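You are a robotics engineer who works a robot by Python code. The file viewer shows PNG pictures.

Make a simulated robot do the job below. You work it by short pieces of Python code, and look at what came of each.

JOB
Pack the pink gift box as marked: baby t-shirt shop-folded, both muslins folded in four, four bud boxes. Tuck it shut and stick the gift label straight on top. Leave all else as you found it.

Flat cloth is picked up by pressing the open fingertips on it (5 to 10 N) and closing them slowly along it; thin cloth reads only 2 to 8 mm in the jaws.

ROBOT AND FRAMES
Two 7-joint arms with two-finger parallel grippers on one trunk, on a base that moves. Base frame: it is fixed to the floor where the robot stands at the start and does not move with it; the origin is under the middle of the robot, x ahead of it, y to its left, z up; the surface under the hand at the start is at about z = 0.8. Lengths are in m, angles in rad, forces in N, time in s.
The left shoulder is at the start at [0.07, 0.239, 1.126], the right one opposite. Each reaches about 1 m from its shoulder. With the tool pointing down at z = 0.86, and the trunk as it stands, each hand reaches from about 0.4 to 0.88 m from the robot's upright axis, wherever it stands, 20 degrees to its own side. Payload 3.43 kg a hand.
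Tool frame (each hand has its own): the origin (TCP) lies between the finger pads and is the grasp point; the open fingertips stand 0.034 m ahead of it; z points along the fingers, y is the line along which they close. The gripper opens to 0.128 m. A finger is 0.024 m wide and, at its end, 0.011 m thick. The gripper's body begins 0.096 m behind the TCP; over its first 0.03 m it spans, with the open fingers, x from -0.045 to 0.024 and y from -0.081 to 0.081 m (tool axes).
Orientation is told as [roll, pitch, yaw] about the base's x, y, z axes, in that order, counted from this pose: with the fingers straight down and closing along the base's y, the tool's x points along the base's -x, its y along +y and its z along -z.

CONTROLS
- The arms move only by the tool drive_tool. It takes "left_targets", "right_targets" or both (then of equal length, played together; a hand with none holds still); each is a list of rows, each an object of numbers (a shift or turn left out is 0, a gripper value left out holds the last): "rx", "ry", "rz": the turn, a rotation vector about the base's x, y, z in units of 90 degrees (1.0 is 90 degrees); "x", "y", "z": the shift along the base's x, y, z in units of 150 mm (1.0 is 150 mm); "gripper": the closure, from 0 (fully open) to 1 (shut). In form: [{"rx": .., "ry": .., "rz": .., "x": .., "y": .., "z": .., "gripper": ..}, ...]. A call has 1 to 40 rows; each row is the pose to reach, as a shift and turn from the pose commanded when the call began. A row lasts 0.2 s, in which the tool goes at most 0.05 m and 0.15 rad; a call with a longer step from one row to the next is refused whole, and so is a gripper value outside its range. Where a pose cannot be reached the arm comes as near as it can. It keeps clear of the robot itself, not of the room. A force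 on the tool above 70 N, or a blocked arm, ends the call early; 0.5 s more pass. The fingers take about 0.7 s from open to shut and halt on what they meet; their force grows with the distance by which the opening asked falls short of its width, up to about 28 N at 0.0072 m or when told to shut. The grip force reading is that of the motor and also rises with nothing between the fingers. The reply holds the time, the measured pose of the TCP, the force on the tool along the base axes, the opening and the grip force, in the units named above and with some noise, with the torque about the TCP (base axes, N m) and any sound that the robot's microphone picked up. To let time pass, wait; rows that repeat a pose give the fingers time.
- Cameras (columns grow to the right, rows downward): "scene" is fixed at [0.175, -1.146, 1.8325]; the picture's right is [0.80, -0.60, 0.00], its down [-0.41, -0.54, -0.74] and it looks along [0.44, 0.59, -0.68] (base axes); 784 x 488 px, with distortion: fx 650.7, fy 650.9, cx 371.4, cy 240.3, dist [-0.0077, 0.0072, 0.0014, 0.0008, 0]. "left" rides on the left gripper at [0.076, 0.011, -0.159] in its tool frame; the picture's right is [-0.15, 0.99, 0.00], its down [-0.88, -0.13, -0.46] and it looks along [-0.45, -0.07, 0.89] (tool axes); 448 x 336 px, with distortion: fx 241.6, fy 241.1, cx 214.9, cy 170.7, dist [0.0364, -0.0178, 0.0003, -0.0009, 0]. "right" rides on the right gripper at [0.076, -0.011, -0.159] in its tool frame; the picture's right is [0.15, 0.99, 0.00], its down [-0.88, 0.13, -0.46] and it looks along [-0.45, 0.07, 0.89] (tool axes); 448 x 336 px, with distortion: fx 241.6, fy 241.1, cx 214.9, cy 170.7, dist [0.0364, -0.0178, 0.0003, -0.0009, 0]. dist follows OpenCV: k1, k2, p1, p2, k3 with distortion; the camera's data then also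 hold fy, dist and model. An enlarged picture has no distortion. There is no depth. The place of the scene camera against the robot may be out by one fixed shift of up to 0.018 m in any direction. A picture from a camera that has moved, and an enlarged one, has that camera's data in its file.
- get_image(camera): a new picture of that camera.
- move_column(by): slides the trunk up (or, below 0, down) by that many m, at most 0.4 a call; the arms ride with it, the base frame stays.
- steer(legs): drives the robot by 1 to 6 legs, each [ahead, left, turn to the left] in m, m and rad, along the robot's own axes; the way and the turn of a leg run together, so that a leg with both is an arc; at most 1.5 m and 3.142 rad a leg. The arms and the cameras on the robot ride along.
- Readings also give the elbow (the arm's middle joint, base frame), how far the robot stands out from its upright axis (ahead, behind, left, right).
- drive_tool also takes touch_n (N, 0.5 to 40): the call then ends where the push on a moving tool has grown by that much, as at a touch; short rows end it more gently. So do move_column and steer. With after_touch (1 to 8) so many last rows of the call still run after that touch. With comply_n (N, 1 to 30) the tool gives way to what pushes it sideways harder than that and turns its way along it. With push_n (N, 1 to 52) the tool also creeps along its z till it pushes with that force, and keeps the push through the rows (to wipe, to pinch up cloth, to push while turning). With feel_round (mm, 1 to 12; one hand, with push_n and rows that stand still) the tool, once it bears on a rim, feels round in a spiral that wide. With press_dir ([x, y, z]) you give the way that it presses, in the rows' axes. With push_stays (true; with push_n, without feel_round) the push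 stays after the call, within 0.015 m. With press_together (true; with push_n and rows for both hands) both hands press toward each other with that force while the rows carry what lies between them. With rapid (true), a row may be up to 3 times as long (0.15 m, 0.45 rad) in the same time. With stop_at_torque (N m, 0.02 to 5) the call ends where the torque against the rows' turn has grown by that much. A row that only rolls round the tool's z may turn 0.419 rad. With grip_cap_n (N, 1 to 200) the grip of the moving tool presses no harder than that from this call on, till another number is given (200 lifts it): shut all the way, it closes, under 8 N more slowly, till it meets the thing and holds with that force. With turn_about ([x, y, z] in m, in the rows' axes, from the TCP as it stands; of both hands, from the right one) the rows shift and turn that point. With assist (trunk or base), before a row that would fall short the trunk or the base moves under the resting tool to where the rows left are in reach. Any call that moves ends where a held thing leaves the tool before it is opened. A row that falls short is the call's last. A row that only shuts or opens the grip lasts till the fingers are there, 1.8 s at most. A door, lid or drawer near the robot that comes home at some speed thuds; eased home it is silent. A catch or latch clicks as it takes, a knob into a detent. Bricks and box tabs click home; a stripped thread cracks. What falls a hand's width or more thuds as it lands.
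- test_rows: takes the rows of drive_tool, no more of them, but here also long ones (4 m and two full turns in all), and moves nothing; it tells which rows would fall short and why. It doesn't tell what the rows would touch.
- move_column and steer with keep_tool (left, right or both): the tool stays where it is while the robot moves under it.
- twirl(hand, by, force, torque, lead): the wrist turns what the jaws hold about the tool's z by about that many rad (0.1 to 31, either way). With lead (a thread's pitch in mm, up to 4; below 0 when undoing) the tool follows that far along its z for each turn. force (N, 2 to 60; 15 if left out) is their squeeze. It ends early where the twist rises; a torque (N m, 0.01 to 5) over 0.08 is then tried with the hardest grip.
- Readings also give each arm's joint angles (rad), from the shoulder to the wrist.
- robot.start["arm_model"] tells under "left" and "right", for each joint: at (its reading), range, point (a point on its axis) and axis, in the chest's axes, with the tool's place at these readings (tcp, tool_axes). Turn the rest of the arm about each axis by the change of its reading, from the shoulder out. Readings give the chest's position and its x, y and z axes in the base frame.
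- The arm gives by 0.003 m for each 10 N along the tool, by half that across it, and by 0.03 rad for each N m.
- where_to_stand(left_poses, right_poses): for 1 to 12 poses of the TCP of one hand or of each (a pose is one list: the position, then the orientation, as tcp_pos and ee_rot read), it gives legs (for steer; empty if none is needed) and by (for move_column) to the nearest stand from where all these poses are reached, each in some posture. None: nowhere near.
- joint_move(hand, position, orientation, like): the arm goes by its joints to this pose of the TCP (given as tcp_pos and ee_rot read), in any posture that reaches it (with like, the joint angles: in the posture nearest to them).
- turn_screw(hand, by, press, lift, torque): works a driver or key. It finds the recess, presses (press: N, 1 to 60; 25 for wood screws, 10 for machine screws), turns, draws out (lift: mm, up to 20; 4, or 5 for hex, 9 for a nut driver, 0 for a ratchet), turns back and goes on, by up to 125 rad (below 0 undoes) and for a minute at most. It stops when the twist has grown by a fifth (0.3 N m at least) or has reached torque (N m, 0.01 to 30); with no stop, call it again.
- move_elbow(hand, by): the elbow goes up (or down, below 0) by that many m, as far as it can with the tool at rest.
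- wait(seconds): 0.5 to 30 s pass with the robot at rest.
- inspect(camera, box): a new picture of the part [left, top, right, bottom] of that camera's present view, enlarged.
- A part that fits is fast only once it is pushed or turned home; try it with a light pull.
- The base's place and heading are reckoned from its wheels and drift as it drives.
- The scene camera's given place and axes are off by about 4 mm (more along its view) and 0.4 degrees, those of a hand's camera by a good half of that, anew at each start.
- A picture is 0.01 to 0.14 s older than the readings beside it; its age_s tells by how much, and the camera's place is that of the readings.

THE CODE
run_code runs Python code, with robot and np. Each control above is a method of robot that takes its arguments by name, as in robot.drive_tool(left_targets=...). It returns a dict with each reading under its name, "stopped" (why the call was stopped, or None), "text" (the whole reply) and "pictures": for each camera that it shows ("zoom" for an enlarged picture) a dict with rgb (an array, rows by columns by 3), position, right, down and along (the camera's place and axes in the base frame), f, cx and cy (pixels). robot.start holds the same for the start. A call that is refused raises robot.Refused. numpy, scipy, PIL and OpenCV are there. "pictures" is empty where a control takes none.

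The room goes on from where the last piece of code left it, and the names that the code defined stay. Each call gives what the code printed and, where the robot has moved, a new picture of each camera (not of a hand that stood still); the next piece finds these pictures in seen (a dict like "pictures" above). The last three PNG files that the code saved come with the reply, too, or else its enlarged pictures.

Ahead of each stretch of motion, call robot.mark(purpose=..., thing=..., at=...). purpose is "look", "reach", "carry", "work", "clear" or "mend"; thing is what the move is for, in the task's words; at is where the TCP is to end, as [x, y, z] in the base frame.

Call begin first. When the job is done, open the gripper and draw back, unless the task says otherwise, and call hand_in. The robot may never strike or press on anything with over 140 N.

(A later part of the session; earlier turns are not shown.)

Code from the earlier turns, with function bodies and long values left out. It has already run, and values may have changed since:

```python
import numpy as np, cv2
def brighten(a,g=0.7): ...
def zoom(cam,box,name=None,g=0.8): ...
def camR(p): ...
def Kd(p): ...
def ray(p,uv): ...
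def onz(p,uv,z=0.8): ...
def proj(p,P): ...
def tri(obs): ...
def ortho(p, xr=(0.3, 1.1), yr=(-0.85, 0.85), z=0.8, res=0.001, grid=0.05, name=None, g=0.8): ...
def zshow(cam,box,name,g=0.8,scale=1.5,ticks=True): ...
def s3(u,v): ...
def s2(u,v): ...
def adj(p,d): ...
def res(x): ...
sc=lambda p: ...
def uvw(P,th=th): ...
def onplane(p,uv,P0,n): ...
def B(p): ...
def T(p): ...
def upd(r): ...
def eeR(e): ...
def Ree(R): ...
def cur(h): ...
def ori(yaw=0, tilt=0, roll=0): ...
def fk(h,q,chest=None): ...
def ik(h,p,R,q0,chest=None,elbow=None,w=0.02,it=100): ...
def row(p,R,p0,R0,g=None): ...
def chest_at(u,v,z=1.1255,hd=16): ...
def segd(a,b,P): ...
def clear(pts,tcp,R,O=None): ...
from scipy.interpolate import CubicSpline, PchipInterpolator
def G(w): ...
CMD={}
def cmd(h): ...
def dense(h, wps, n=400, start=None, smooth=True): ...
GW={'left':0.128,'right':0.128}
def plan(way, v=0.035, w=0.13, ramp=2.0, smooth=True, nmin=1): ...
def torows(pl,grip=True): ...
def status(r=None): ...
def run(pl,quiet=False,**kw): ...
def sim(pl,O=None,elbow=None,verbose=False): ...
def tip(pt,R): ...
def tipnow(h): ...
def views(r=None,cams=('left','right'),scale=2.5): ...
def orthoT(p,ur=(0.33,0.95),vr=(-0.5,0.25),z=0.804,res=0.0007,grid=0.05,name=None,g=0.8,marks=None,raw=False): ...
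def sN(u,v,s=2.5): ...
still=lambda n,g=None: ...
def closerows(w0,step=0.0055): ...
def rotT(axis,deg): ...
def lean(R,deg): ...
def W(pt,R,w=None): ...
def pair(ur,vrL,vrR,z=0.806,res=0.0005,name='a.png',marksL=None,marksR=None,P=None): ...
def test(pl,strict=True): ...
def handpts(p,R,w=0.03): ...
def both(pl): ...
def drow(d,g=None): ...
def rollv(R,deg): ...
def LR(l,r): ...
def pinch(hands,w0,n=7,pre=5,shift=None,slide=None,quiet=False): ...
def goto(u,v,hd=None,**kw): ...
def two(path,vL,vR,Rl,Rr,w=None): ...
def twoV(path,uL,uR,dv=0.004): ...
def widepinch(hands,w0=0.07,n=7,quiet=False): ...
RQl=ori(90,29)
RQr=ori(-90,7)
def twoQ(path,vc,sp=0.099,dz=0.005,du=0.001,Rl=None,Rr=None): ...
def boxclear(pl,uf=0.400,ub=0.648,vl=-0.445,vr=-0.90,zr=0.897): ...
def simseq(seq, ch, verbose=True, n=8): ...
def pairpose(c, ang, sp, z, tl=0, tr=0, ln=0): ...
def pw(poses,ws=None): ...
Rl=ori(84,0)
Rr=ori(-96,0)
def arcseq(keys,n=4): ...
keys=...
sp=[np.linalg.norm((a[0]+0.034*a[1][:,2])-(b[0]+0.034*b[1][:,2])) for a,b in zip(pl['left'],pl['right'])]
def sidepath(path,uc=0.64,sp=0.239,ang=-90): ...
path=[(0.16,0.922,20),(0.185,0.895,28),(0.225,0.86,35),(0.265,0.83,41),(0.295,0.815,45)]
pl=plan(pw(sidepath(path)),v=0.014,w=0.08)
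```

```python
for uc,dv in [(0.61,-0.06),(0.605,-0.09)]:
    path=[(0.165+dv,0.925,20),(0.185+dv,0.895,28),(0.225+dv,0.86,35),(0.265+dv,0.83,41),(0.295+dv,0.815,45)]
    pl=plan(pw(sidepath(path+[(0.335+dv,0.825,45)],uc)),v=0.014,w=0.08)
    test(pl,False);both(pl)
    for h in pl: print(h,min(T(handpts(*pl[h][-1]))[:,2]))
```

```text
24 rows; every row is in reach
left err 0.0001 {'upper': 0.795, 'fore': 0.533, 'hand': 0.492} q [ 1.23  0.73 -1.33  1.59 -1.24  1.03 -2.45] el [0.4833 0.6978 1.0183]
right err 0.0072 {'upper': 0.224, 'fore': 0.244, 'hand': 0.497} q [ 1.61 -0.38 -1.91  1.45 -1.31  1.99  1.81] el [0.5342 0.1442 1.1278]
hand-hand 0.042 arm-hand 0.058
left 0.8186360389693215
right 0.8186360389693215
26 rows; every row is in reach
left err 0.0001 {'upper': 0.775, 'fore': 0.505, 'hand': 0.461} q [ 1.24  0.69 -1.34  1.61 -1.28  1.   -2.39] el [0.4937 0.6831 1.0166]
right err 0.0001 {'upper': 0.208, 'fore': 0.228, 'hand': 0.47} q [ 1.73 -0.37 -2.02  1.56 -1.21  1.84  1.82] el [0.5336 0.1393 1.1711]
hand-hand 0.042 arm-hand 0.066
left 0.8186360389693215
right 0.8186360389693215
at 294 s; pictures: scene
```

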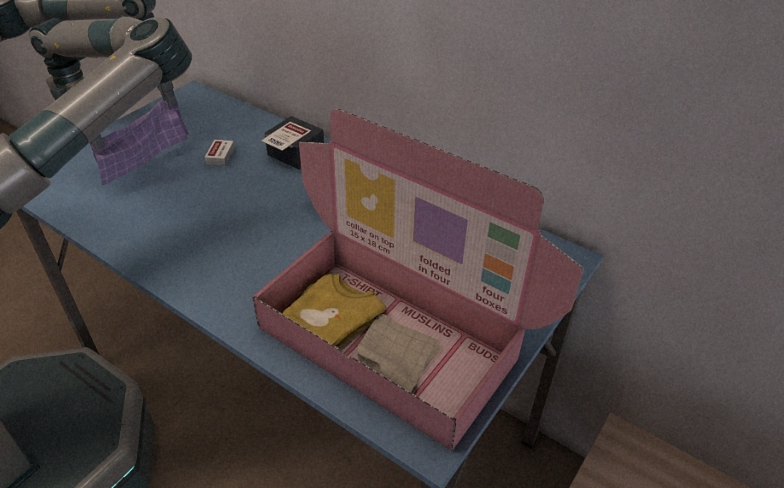

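```python
uc,dv=0.595,-0.07
path=[(0.168+dv,0.927,20),(0.185+dv,0.895,28),(0.225+dv,0.86,35),(0.265+dv,0.83,41),(0.295+dv,0.815,45)]
pl=plan(pw(sidepath(path+[(0.335+dv,0.825,45)],uc)),v=0.014,w=0.08);test(pl)
pl=plan(pw(sidepath(path,uc)),v=0.014,w=0.08)
robot.mark(purpose='work',thing='purple muslin',at=[float(x) for x in pl['left'][-1][0]])
r=run(pl)
P=views()
ps=zshow('scene',[40,80,240,240],'s.png')
```

```text
25 rows; every row is in reach
stopped: None
  > left joints allow a turn about the tool's z of: [0.698, -6.283]
  > right joints allow a turn about the tool's z of: [0.873, -4.887]
left T [0.7148 0.2497 0.8389] z-ax [ 0.   -0.71 -0.71] y-ax [ 0.    0.71 -0.71] F [ 0.9  0.4 -0.9] w 0.0025 gf 18.3 q [ 1.22  0.67 -1.35  1.65 -1.34  0.96 -2.33] el [0.494 0.676 1.013]
right T [0.4754 0.2499 0.839 ] z-ax [ 0.   -0.71 -0.71] y-ax [ 0.   -0.71  0.71] F [1.  1.8 0.5] w 0.0025 gf 18.7 q [ 1.72 -0.35 -2.04  1.65 -1.22  1.8   1.87] el [0.538 0.128 1.173]
t 299.4 chest [0.0833 0.2062 1.129 ] base [0.018, 0.2164, 0.259]
at 299 s; pictures: scene, right, left, left.png, right.png, s.png
```

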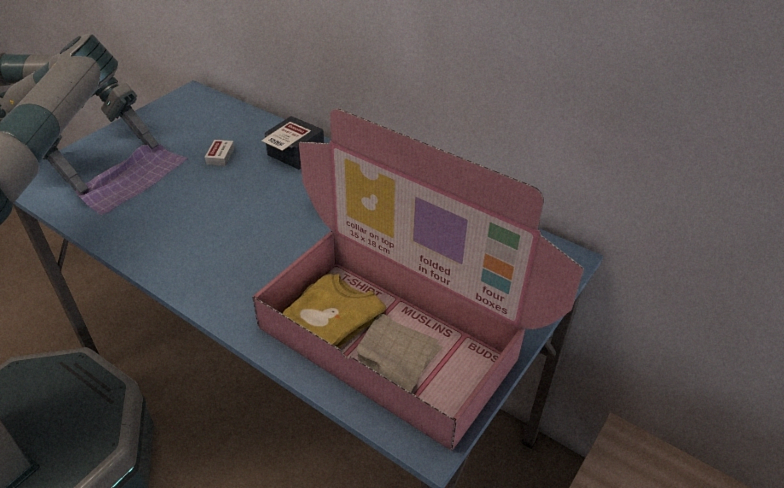

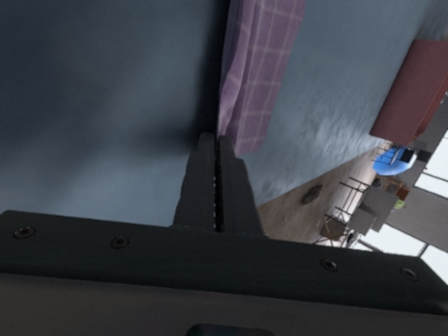

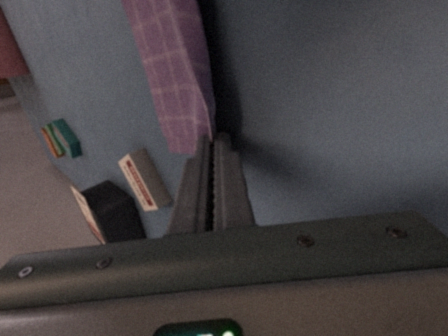

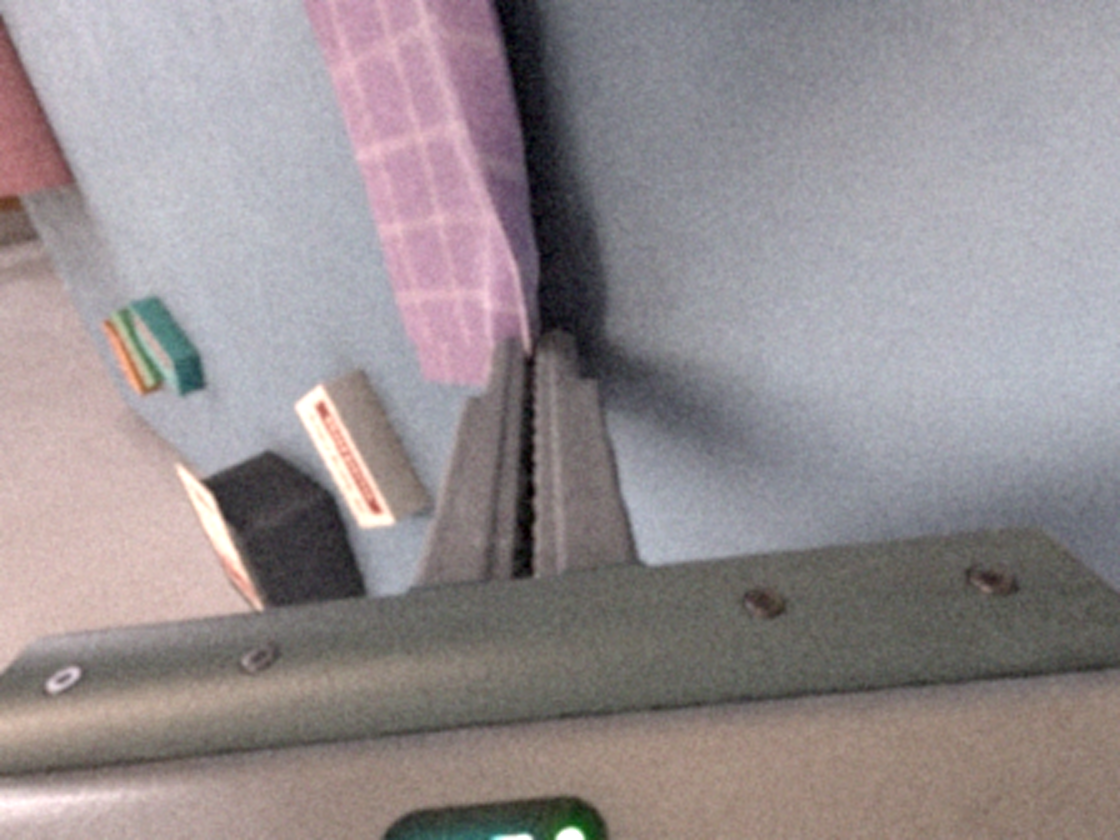

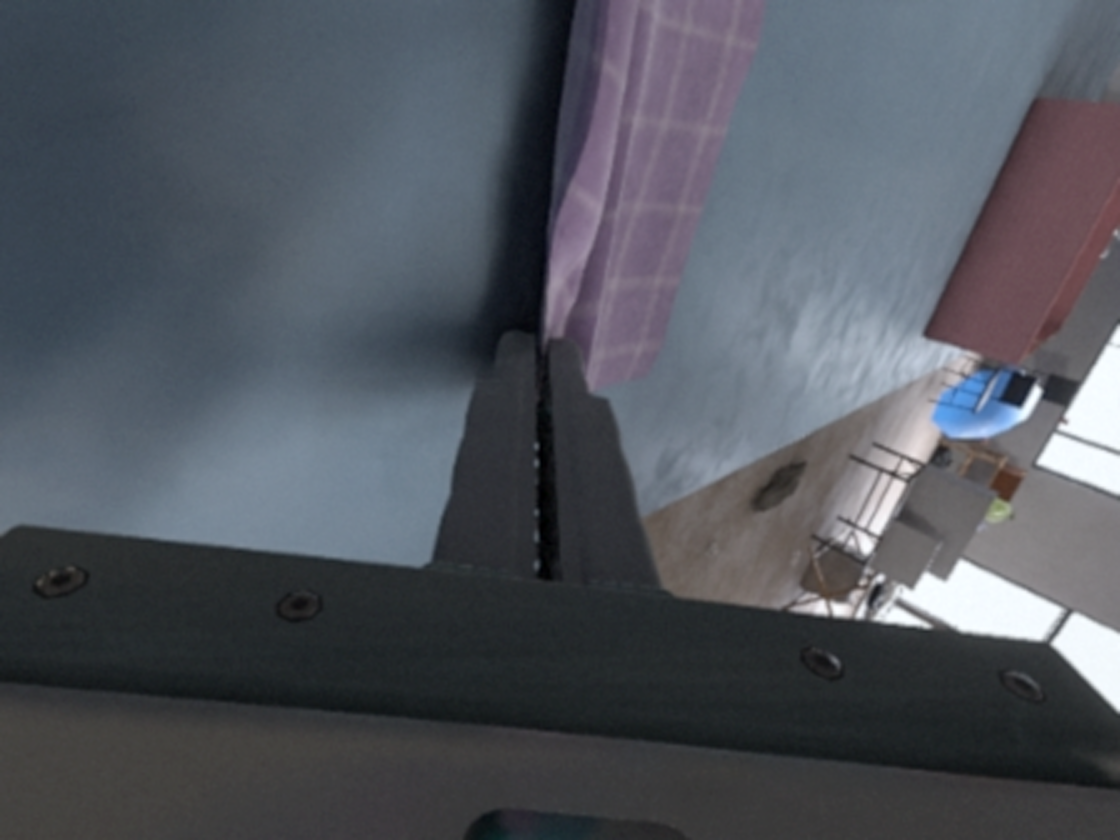

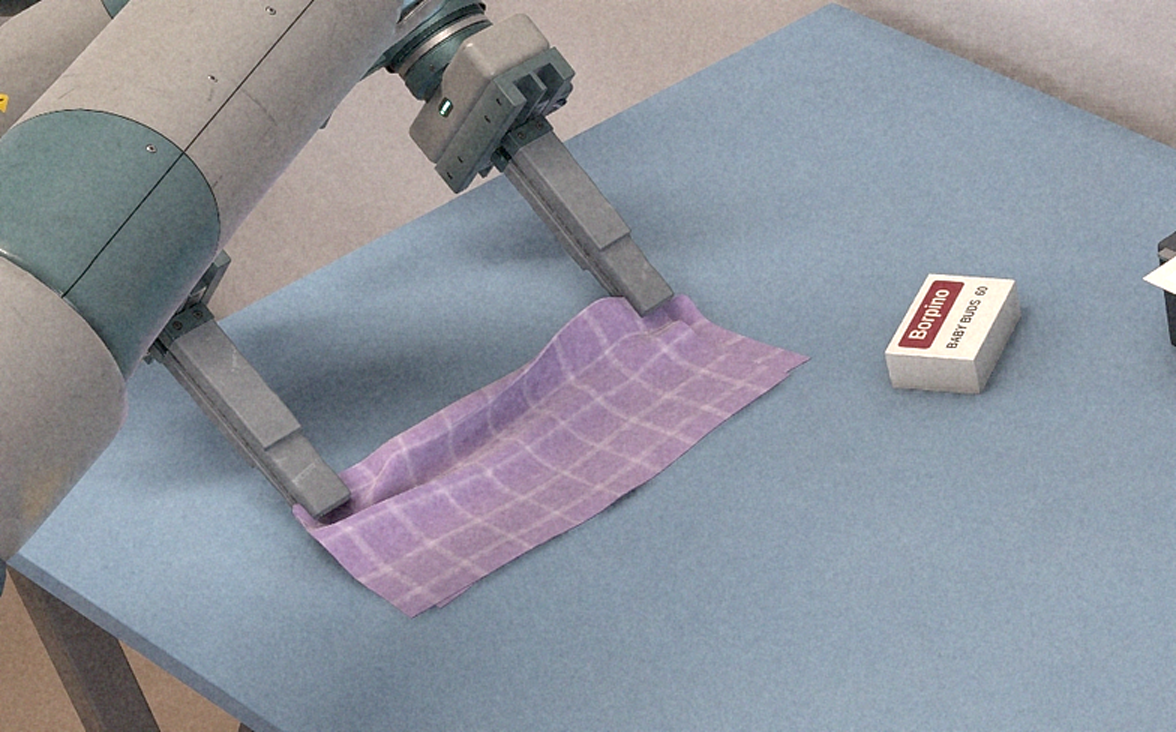

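```python
GW['left']=GW['right']=0.003
path=[(0.228,0.8185,45),(0.248,0.819,45),(0.268,0.824,43),(0.275,0.86,30),(0.25,0.90,12)]
pl=plan(pw(sidepath(path,uc),[0.02,0.02,0.02,0.03,0.05]),v=0.015,w=0.09)
test(pl);both(pl)
print([round(min(T(handpts(*x))[:,2]),3) for x in pl['right']])
robot.mark(purpose='clear',thing='purple muslin',at=[float(x) for x in pl['left'][-1][0]])
r=run(pl)
P=pair((0.42,0.78),(0.06,0.32),(0.06,0.32),z=0.803,res=0.0005,name='a.png')
ps=zshow('scene',[40,80,240,240],'s.png')
```

```text
12 rows; every row is in reach
left err 0.0001 {'upper': 0.872, 'fore': 0.645, 'hand': 0.616} q [ 1.6   0.47 -1.52  1.62 -1.46  1.44 -1.98] el [0.5531 0.6026 1.1425]
right err 0.0025 {'upper': 0.311, 'fore': 0.331, 'hand': 0.627} q [ 1.78  0.01 -1.67  1.99 -1.34  1.59  1.93] el [ 0.564  -0.016   1.2171]
hand-hand 0.043 arm-hand 0.069
[np.float64(0.807), np.float64(0.805), np.float64(0.806), np.float64(0.809), np.float64(0.82), np.float64(0.833), np.float64(0.847), np.float64(0.86), np.float64(0.872), np.float64(0.883), np.float64(0.891), np.float64(0.893)]
stopped: None
  > left joints allow a turn about the tool's z of: [1.047, -5.061]
  > right joints allow a turn about the tool's z of: [1.396, -4.887]
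left T [0.7151 0.258  0.9333] z-ax [ 0.   -0.21 -0.98] y-ax [-0.01  0.98 -0.21] F [ 0.2  0.4 -0.7] w 0.0483 gf 0.0 q [ 1.61  0.48 -1.52  1.64 -1.46  1.44 -1.96] el [0.551 0.605 1.145]
right T [0.4755 0.2578 0.9333] z-ax [ 0.01 -0.21 -0.98] y-ax [ 0.   -0.98  0.21] F [0.1 1.  0.4] w 0.0485 gf 0.1 q [ 1.84 -0.   -1.71  2.   -1.31  1.54  1.93] el [ 0.558 -0.011  1.238]
t 302.8 chest [0.0834 0.2054 1.1292] base [0.018, 0.2164, 0.259]
at 303 s; pictures: scene, right, left, a.png, s.png
```

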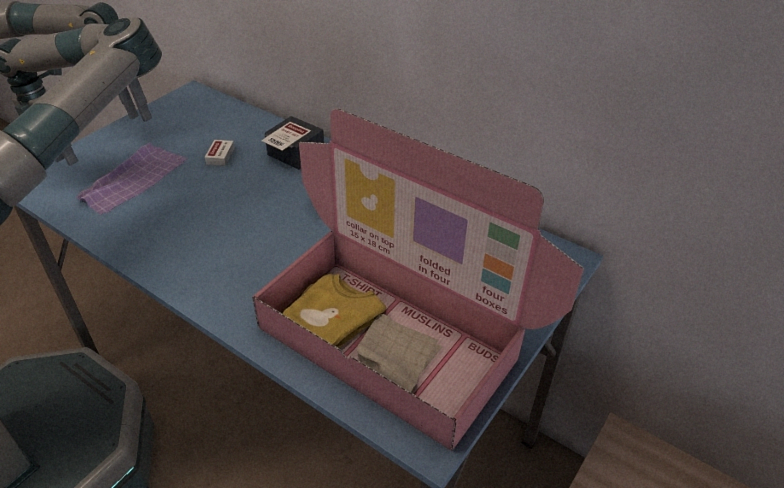

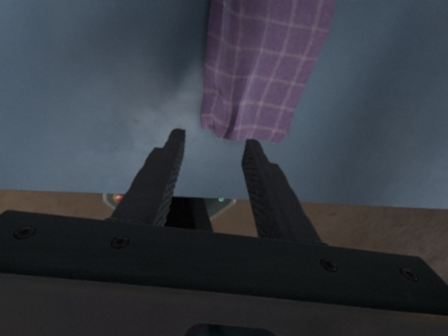

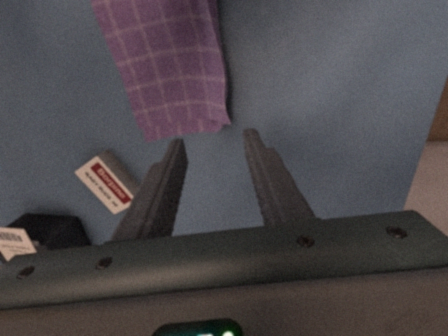

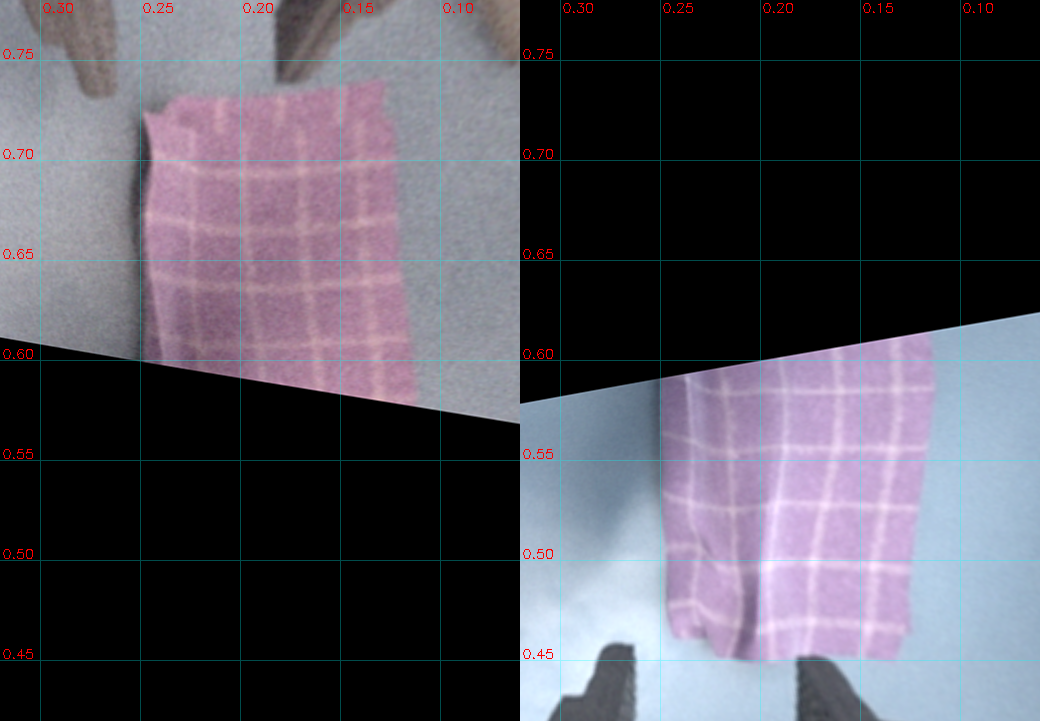

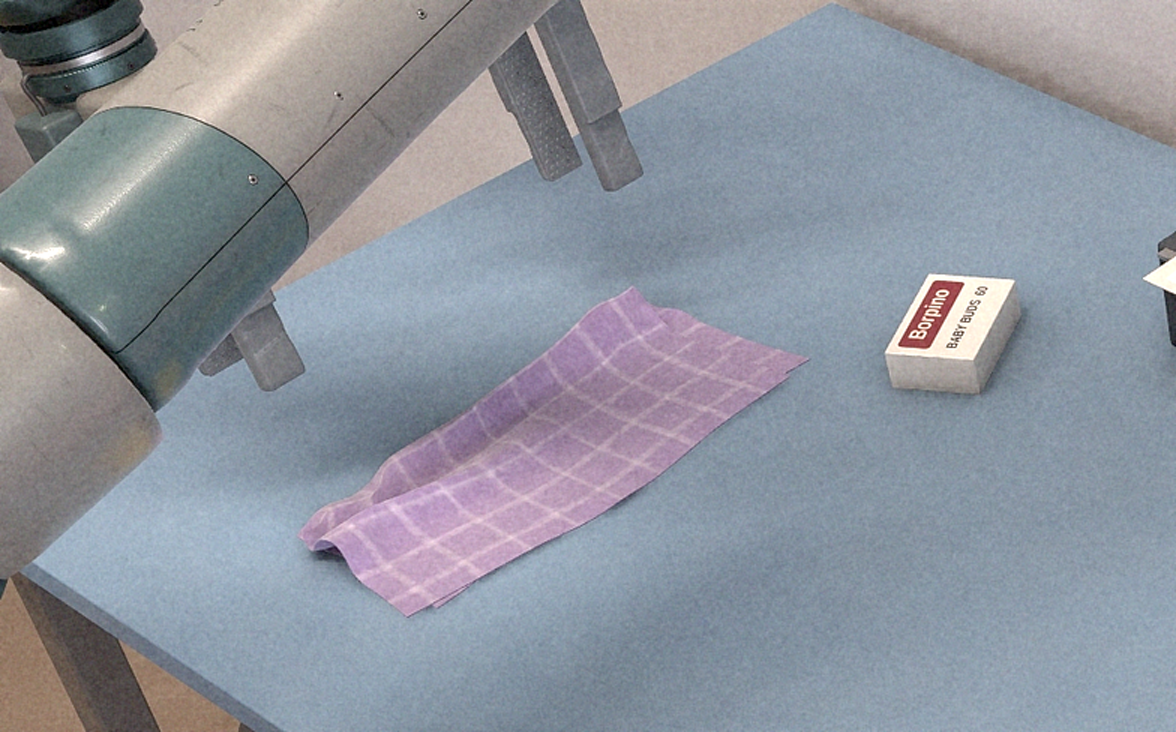

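```python
keys=[(0.594,0.24,-80,0.235,0.905,2,0.5,10),(0.592,0.21,-45,0.195,0.90,14,3.5,5),(0.59,0.19,-12,0.135,0.88,26,6.5,1),(0.59,0.186,0,0.097,0.86,29,7,0)]
seq=arcseq(keys,3)
ws=list(np.linspace(0.055,0.096,len(seq)))
pl=plan(pw(seq,ws),v=0.03,w=0.13)
test(pl);both(pl)
robot.mark(purpose='reach',thing='purple muslin',at=[float(x) for x in pl['left'][-1][0]])
r=run(pl)
P=pair((0.42,0.78),(0.06,0.32),(0.06,0.32),z=0.804,res=0.0005,name='a.png',marksL=[tipnow('left'),tipnow('right')],marksR=[tipnow('left'),tipnow('right')])
```

```text
15 rows; every row is in reach
left err 0.0001 {'upper': 0.872, 'fore': 0.645, 'hand': 0.617} q [ 1.5   0.71 -1.58  2.1  -1.55  1.06 -0.19] el [0.5037 0.6922 1.1042]
right err 0.0001 {'upper': 0.112, 'fore': 0.132, 'hand': 0.431} q [ 1.64  0.52 -1.67  2.02 -1.53  1.37 -0.09] el [ 0.5273 -0.2267  1.1551]
hand-hand 0.025 arm-hand 0.079
stopped: None
  > left joints allow a turn about the tool's z of: [2.793, -3.142]
  > right joints allow a turn about the tool's z of: [3.142, -2.793]
left T [0.5909 0.2515 0.89  ] z-ax [ 0.   -0.48 -0.88] y-ax [-1.   -0.01  0.  ] F [ 0.6  0.4 -0.5] w 0.0964 gf 0.0 q [ 1.49  0.72 -1.56  2.11 -1.56  1.07 -0.18] el [0.502 0.692 1.104]
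right T [0.5903 0.1334 0.8931] z-ax [-0.    0.13 -0.99] y-ax [ 1. -0. -0.] F [0.2 0.5 0. ] w 0.0955 gf 0.1 q [ 1.64  0.52 -1.66  2.04 -1.53  1.37 -0.08] el [ 0.526 -0.229  1.154]
t 306.3 chest [0.0833 0.2048 1.1303] base [0.018, 0.2164, 0.259]
at 306 s; pictures: scene, right, left, a.png
```

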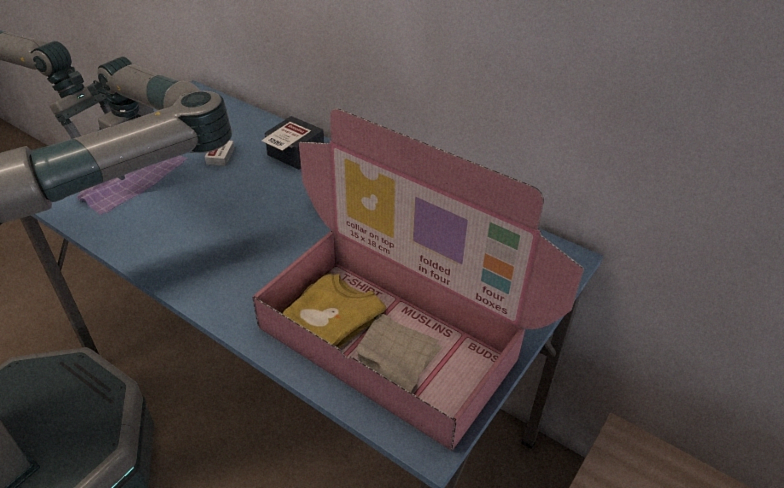

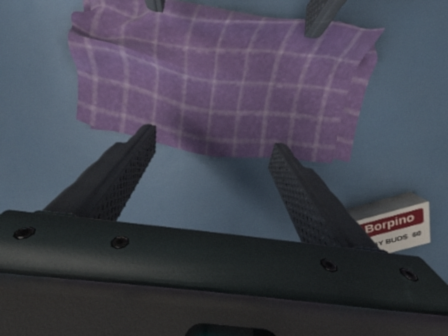

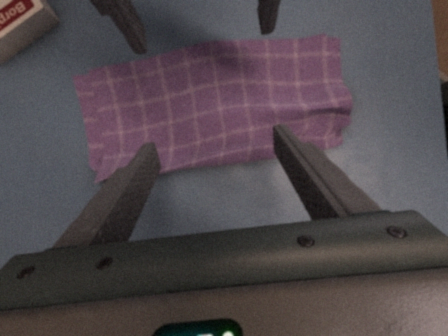

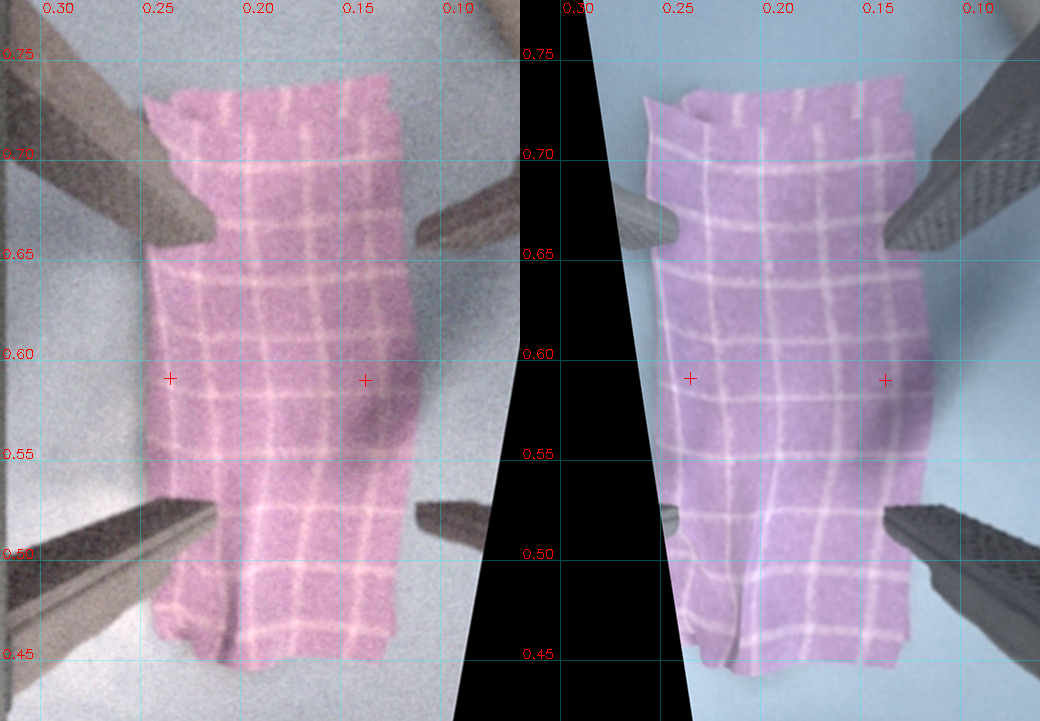

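```python
pl=plan({'left':[W([0.592,0.2315,0.83],RQl),W([0.592,0.2315,0.811],RQl)],'right':[W([0.592,0.1365,0.826],RQr),W([0.592,0.1365,0.807],RQr)]},v=0.02)
test(pl);both(pl)
robot.mark(purpose='reach',thing='purple muslin',at=[float(x) for x in pl['left'][-1][0]])
r=run(pl,quiet=True)
robot.mark(purpose='work',thing='purple muslin',at=[float(x) for x in pl['left'][-1][0]])
r=widepinch(['left','right'],0.096,9)
print(tipnow('left'),tipnow('right'))
P=views()
```

```text
5 rows; every row is in reach
left err 0.0001 {'upper': 0.881, 'fore': 0.695, 'hand': 0.629} q [ 1.41  0.7  -1.61  2.07 -1.65  1.01 -0.2 ] el [0.5028 0.6875 1.0734]
right err 0.0001 {'upper': 0.113, 'fore': 0.133, 'hand': 0.437} q [ 1.56  0.51 -1.71  2.01 -1.63  1.32 -0.09] el [ 0.5288 -0.2254  1.1213]
hand-hand 0.025 arm-hand 0.095
stopped: None
  > left joints allow a turn about the tool's z of: [2.793, -3.142]
  > right joints allow a turn about the tool's z of: [3.142, -2.793]
left T [0.5933 0.2476 0.8377] z-ax [ 0.   -0.49 -0.87] y-ax [-1.  0. -0.] F [ 1.1 -0.1  9.5] w 0.0101 gf 27.4 q [ 1.41  0.71 -1.61  2.08 -1.66  1.   -0.2 ] el [0.5   0.689 1.072]
right T [0.5923 0.1331 0.8368] z-ax [ 0.01  0.13 -0.99] y-ax [ 1.   -0.    0.01] F [2.9 0.2 9.2] w 0.0076 gf 21.1 q [ 1.56  0.52 -1.72  2.02 -1.65  1.31 -0.08] el [ 0.528 -0.227  1.12 ]
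t 314.4 chest [0.0821 0.2046 1.1287] base [0.018, 0.2164, 0.259]
[0.5934 0.2309 0.8081] [0.5926 0.1375 0.8031]
at 314 s; pictures: scene, right, left, left.png, right.png
```

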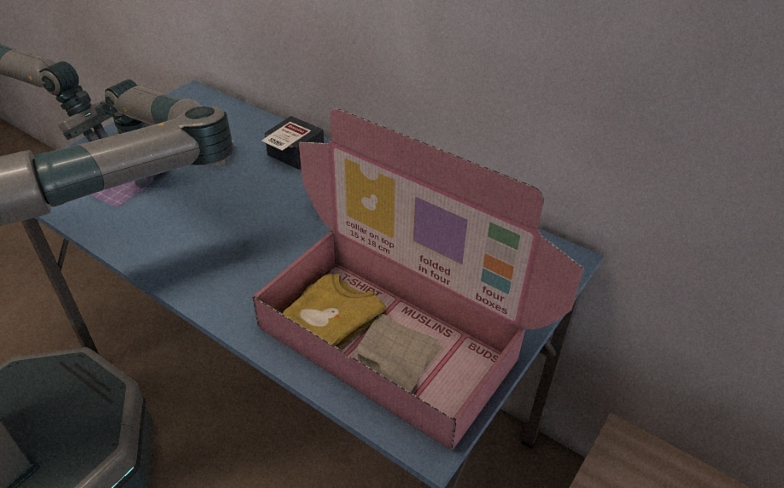

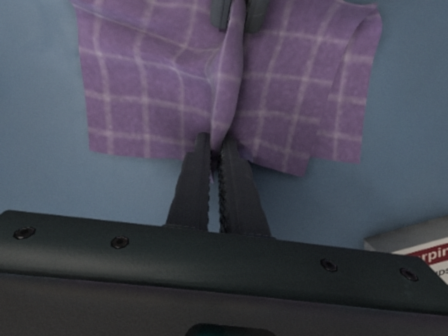

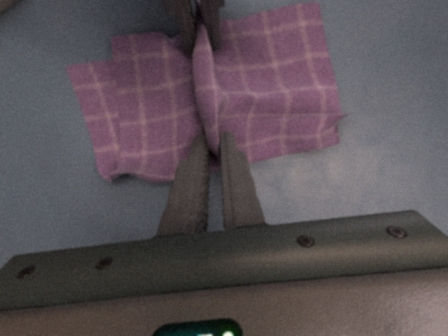

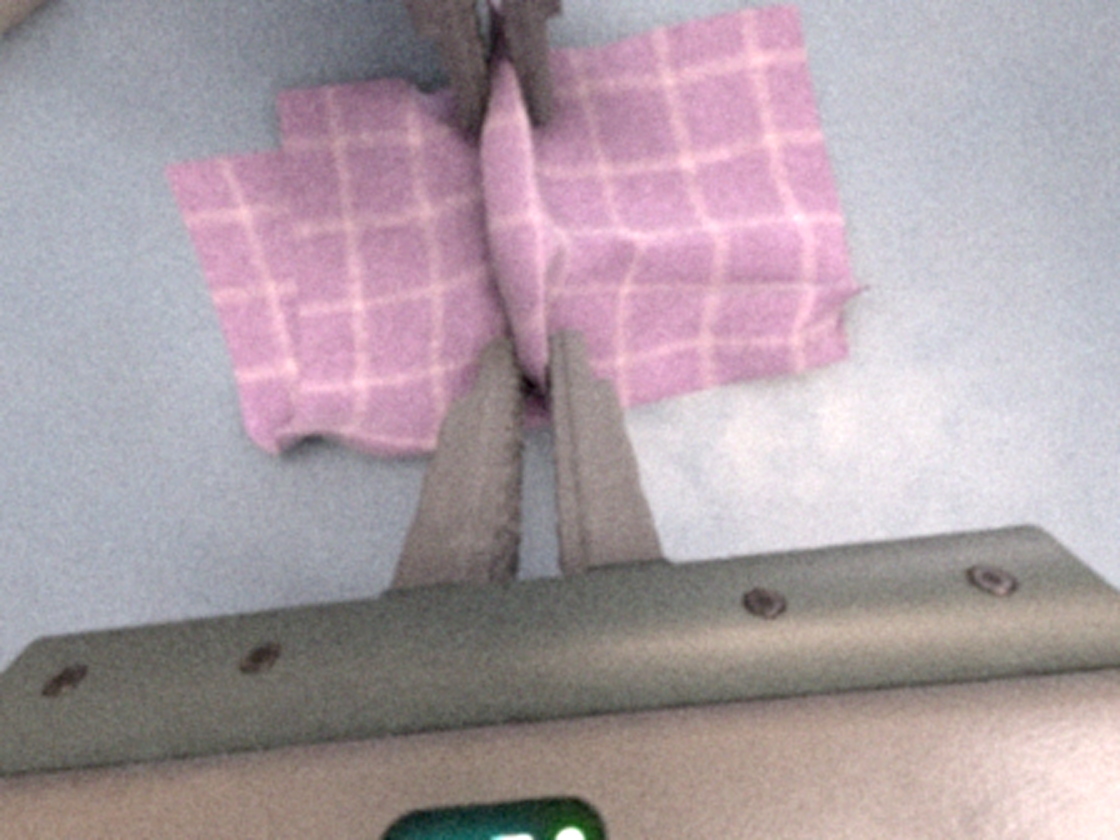

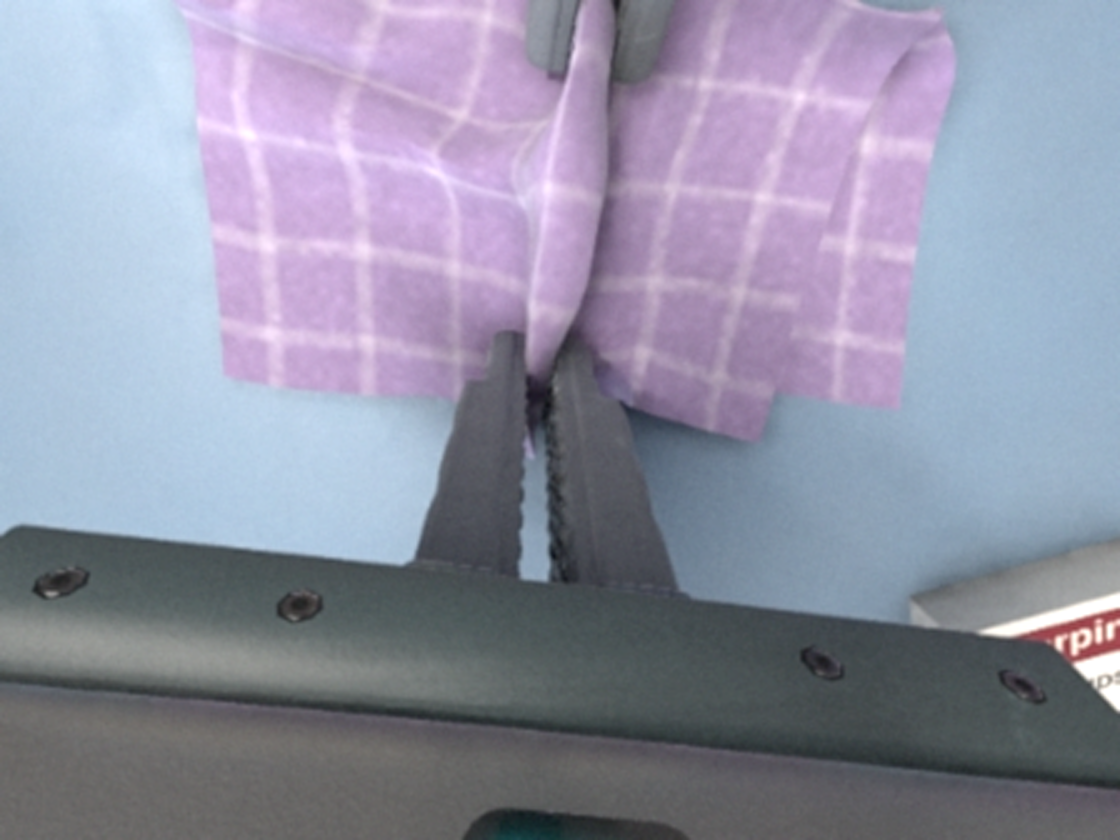

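```python
P=pair((0.44,0.76),(0.07,0.29),(0.07,0.29),z=0.803,res=0.0004,name='a.png',P=P,marksL=[tipnow('left'),tipnow('right')],marksR=[tipnow('left'),tipnow('right')])
ps=zshow('scene',[80,150,200,225],'s.png')
```

```text
at 314 s; pictures: a.png, s.png
```

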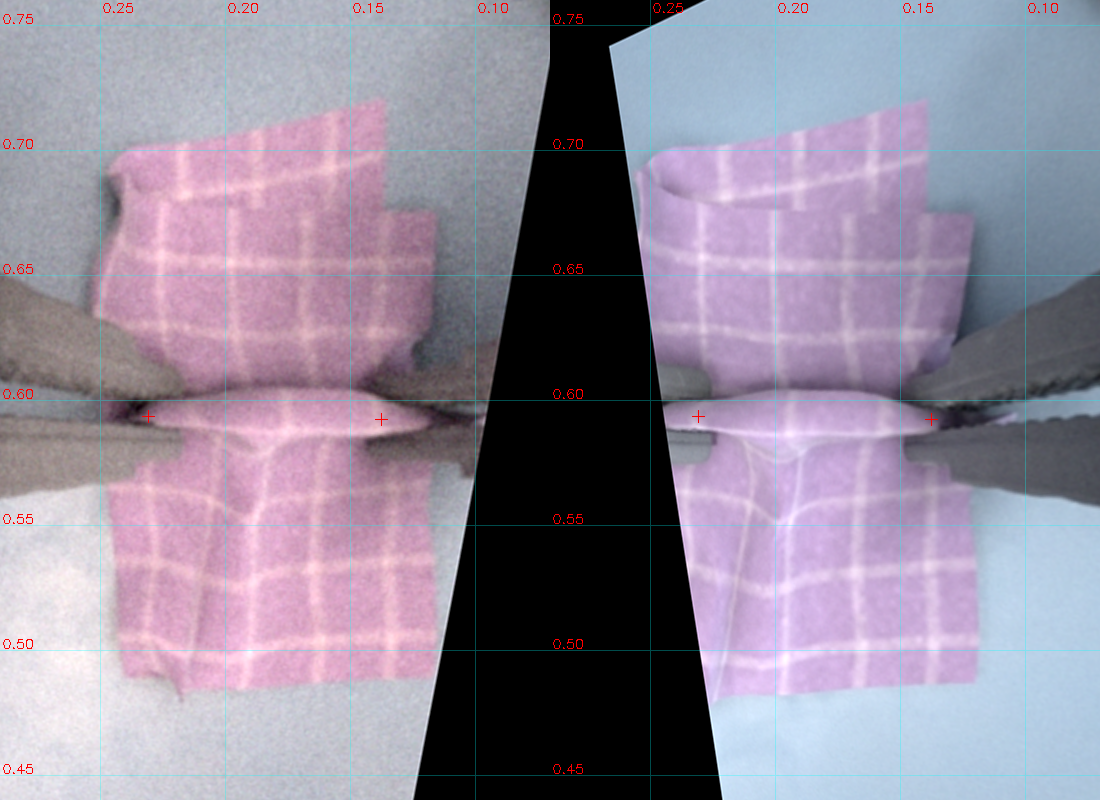

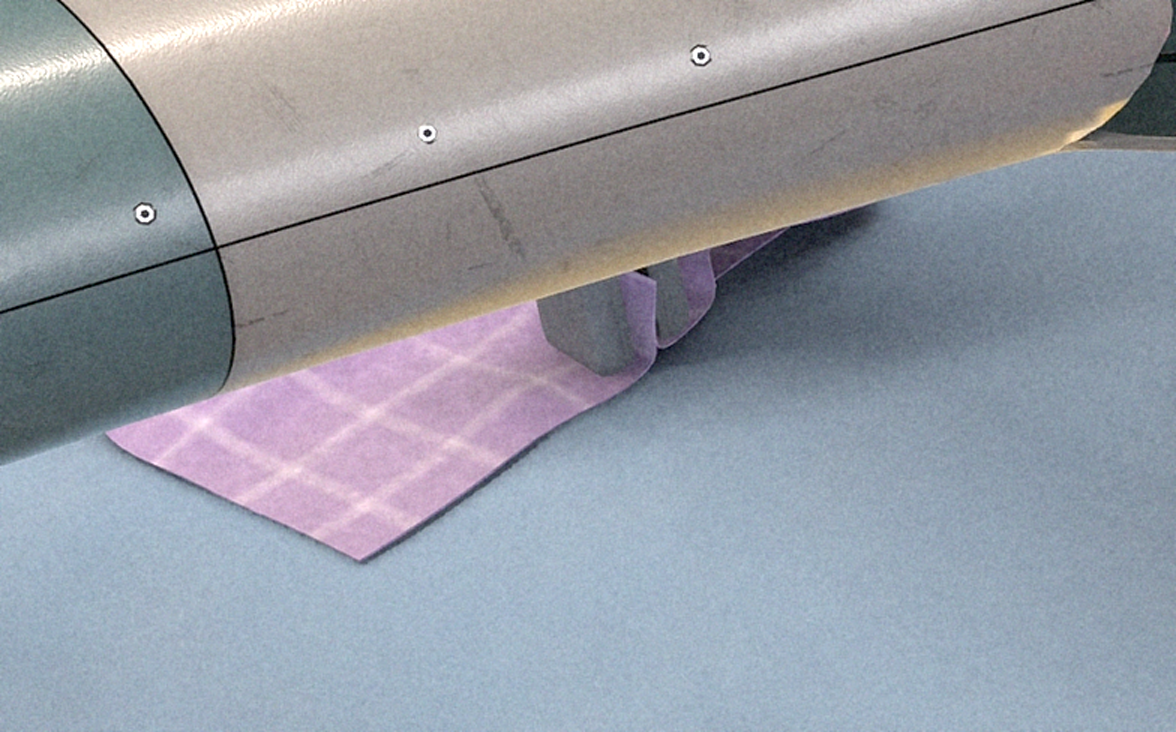

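```python
robot.mark(purpose='mend',thing='purple muslin',at=[float(x) for x in B([0.614,0.133,0.837])])
ws=np.arange(0.012,0.0521,0.004)
rows=[drow([(w-0.008)/2,0,0],G(w)) for w in ws];rows+=[rows[-1]]
r=upd(robot.drive_tool(right_targets=rows,push_n=6,press_dir=[0,0,-1]));CMD.pop('right',None);GW['right']=float(ws[-1]);status(r)
P=pair((0.44,0.76),(0.07,0.29),(0.07,0.29),z=0.803,res=0.0004,name='a.png',marksL=[tipnow('left'),tipnow('right')],marksR=[tipnow('left'),tipnow('right')])
ps=zshow('scene',[80,150,200,225],'s.png')
```

```text
stopped: None
  > right joints allow a turn about the tool's z of: [3.142, -2.793]
left T [0.5934 0.2477 0.8377] z-ax [ 0.   -0.49 -0.87] y-ax [-1. -0. -0.] F [ 1.5 -0.5  9.5] w 0.0101 gf 26.7 q [ 1.41  0.71 -1.61  2.08 -1.66  1.   -0.2 ] el [0.5   0.689 1.072]
right T [0.613  0.1334 0.8363] z-ax [-0.    0.12 -0.99] y-ax [ 1. -0. -0.] F [-1.4  1.1  7. ] w 0.0517 gf 0.0 q [ 1.56  0.5  -1.71  1.94 -1.62  1.31 -0.14] el [ 0.531 -0.221  1.119]
t 317.1 chest [0.0817 0.2047 1.1288] base [0.018, 0.2164, 0.259]
at 317 s; pictures: scene, right, a.png, s.png
```

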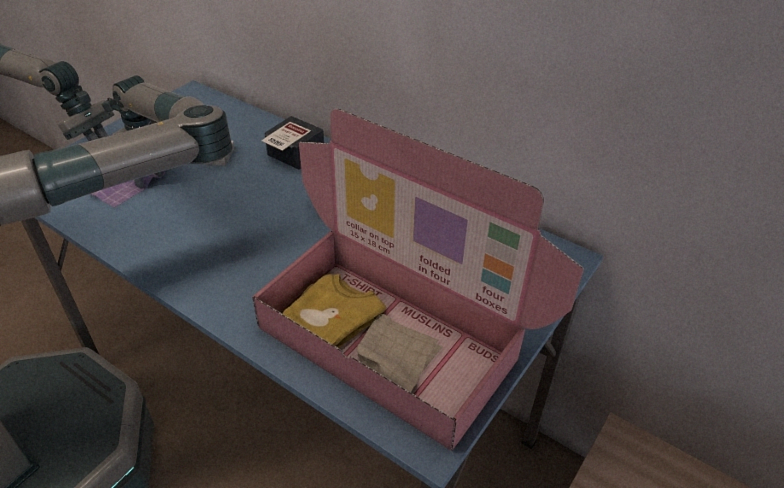

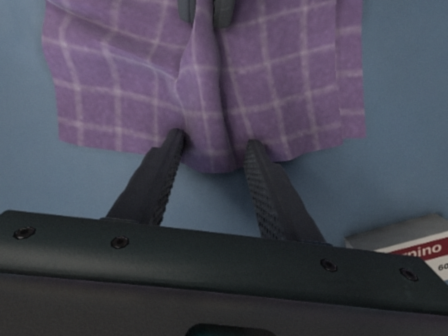

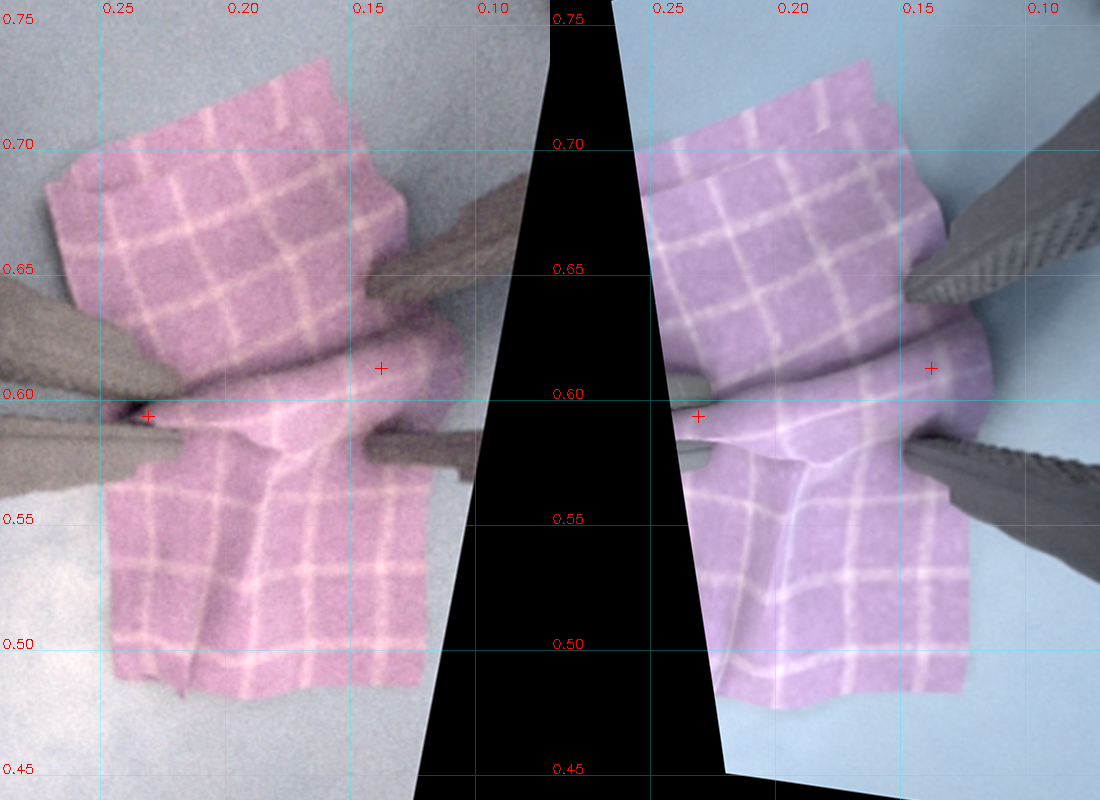

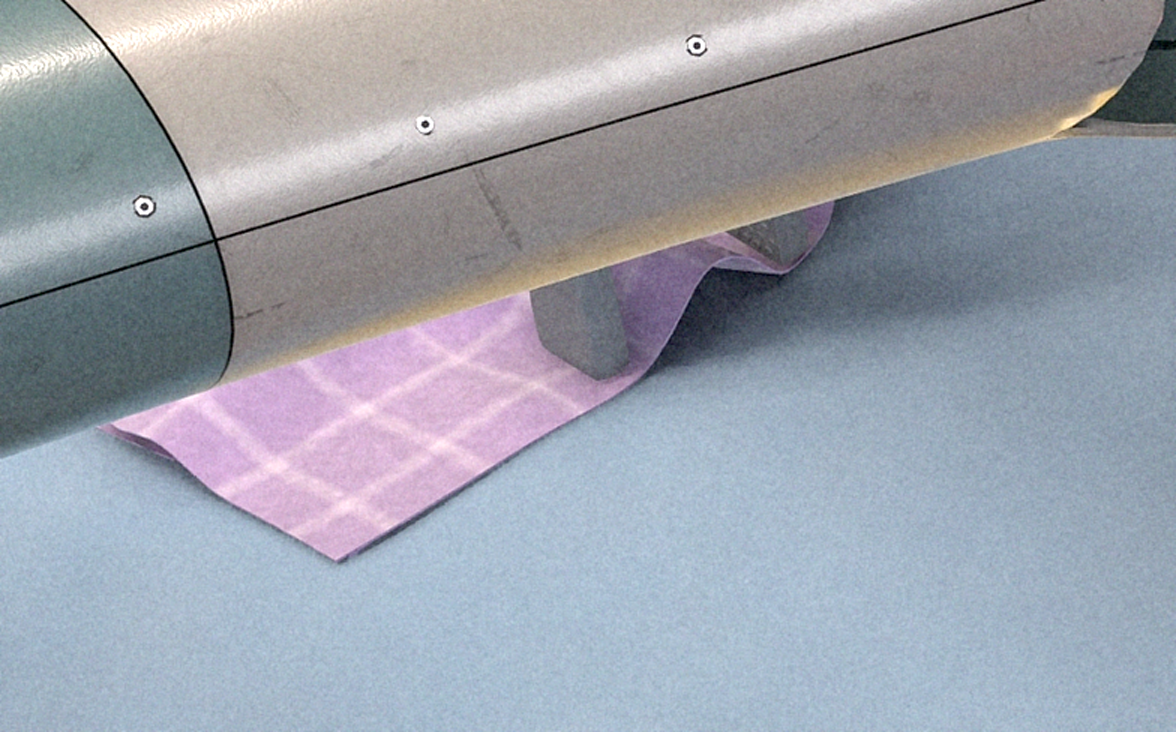

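```python
for vv,tl in [(0.151,12),(0.148,9),(0.154,14)]:
    R_=rotT([0,0,1],5)@ori(-90,tl)
    pl=plan({'right':[W([0.612,0.139,0.82],RQr),W([0.606,vv,0.822],R_),W([0.605,vv,0.808],R_)]},v=0.012)
    both(pl)
vv,tl=0.151,12
RQr2=rotT([0,0,1],5)@ori(-90,tl)
pl=plan({'right':[W([0.612,0.139,0.82],RQr),W([0.606,vv,0.822],RQr2),W([0.605,vv,0.808],RQr2)]},v=0.012)
test(pl)
robot.mark(purpose='mend',thing='purple muslin',at=[float(x) for x in pl['right'][-1][0]])
r=run(pl,quiet=True)
r=widepinch(['right'],0.052,9)
print(tipnow('left'),tipnow('right'))
P=pair((0.44,0.76),(0.07,0.29),(0.07,0.29),z=0.803,res=0.0004,name='a.png',marksL=[tipnow('left'),tipnow('right')],marksR=[tipnow('left'),tipnow('right')])
ps=zshow('scene',[80,150,200,225],'s.png')
```

```text
right err 0.0001 {'upper': 0.112, 'fore': 0.132, 'hand': 0.427} q [ 1.53  0.52 -1.68  1.95 -1.6   1.26 -0.26] el [ 0.5247 -0.2299  1.1113]
hand-hand 0.020 arm-hand 0.094
right err 0.0001 {'upper': 0.118, 'fore': 0.138, 'hand': 0.436} q [ 1.55  0.5  -1.7   1.95 -1.6   1.3  -0.23] el [ 0.5297 -0.2201  1.1177]
hand-hand 0.014 arm-hand 0.093
right err 0.0001 {'upper': 0.109, 'fore': 0.129, 'hand': 0.421} q [ 1.52  0.54 -1.67  1.95 -1.59  1.23 -0.27] el [ 0.5217 -0.2353  1.1068]
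hand-hand 0.024 arm-hand 0.094
6 rows; every row is in reach
stopped: None
  > right joints allow a turn about the tool's z of: [3.142, -2.618]
left T [0.5934 0.2477 0.8377] z-ax [ 0.   -0.49 -0.87] y-ax [-1. -0. -0.] F [ 1.7 -0.2 10. ] w 0.0101 gf 27.3 q [ 1.41  0.71 -1.61  2.08 -1.66  1.   -0.2 ] el [0.5   0.689 1.072]
right T [0.6067 0.1441 0.8373] z-ax [-0.02  0.21 -0.98] y-ax [1.   0.08 0.  ] F [0.8 0.3 8.3] w 0.003 gf 28.1 q [ 1.52  0.53 -1.68  1.96 -1.61  1.26 -0.24] el [ 0.525 -0.233  1.107]
t 324.2 chest [0.0816 0.2046 1.1288] base [0.018, 0.2164, 0.259]
[0.5935 0.231  0.8081] [0.6062 0.1514 0.8041]
at 324 s; pictures: scene, right, a.png, s.png
```

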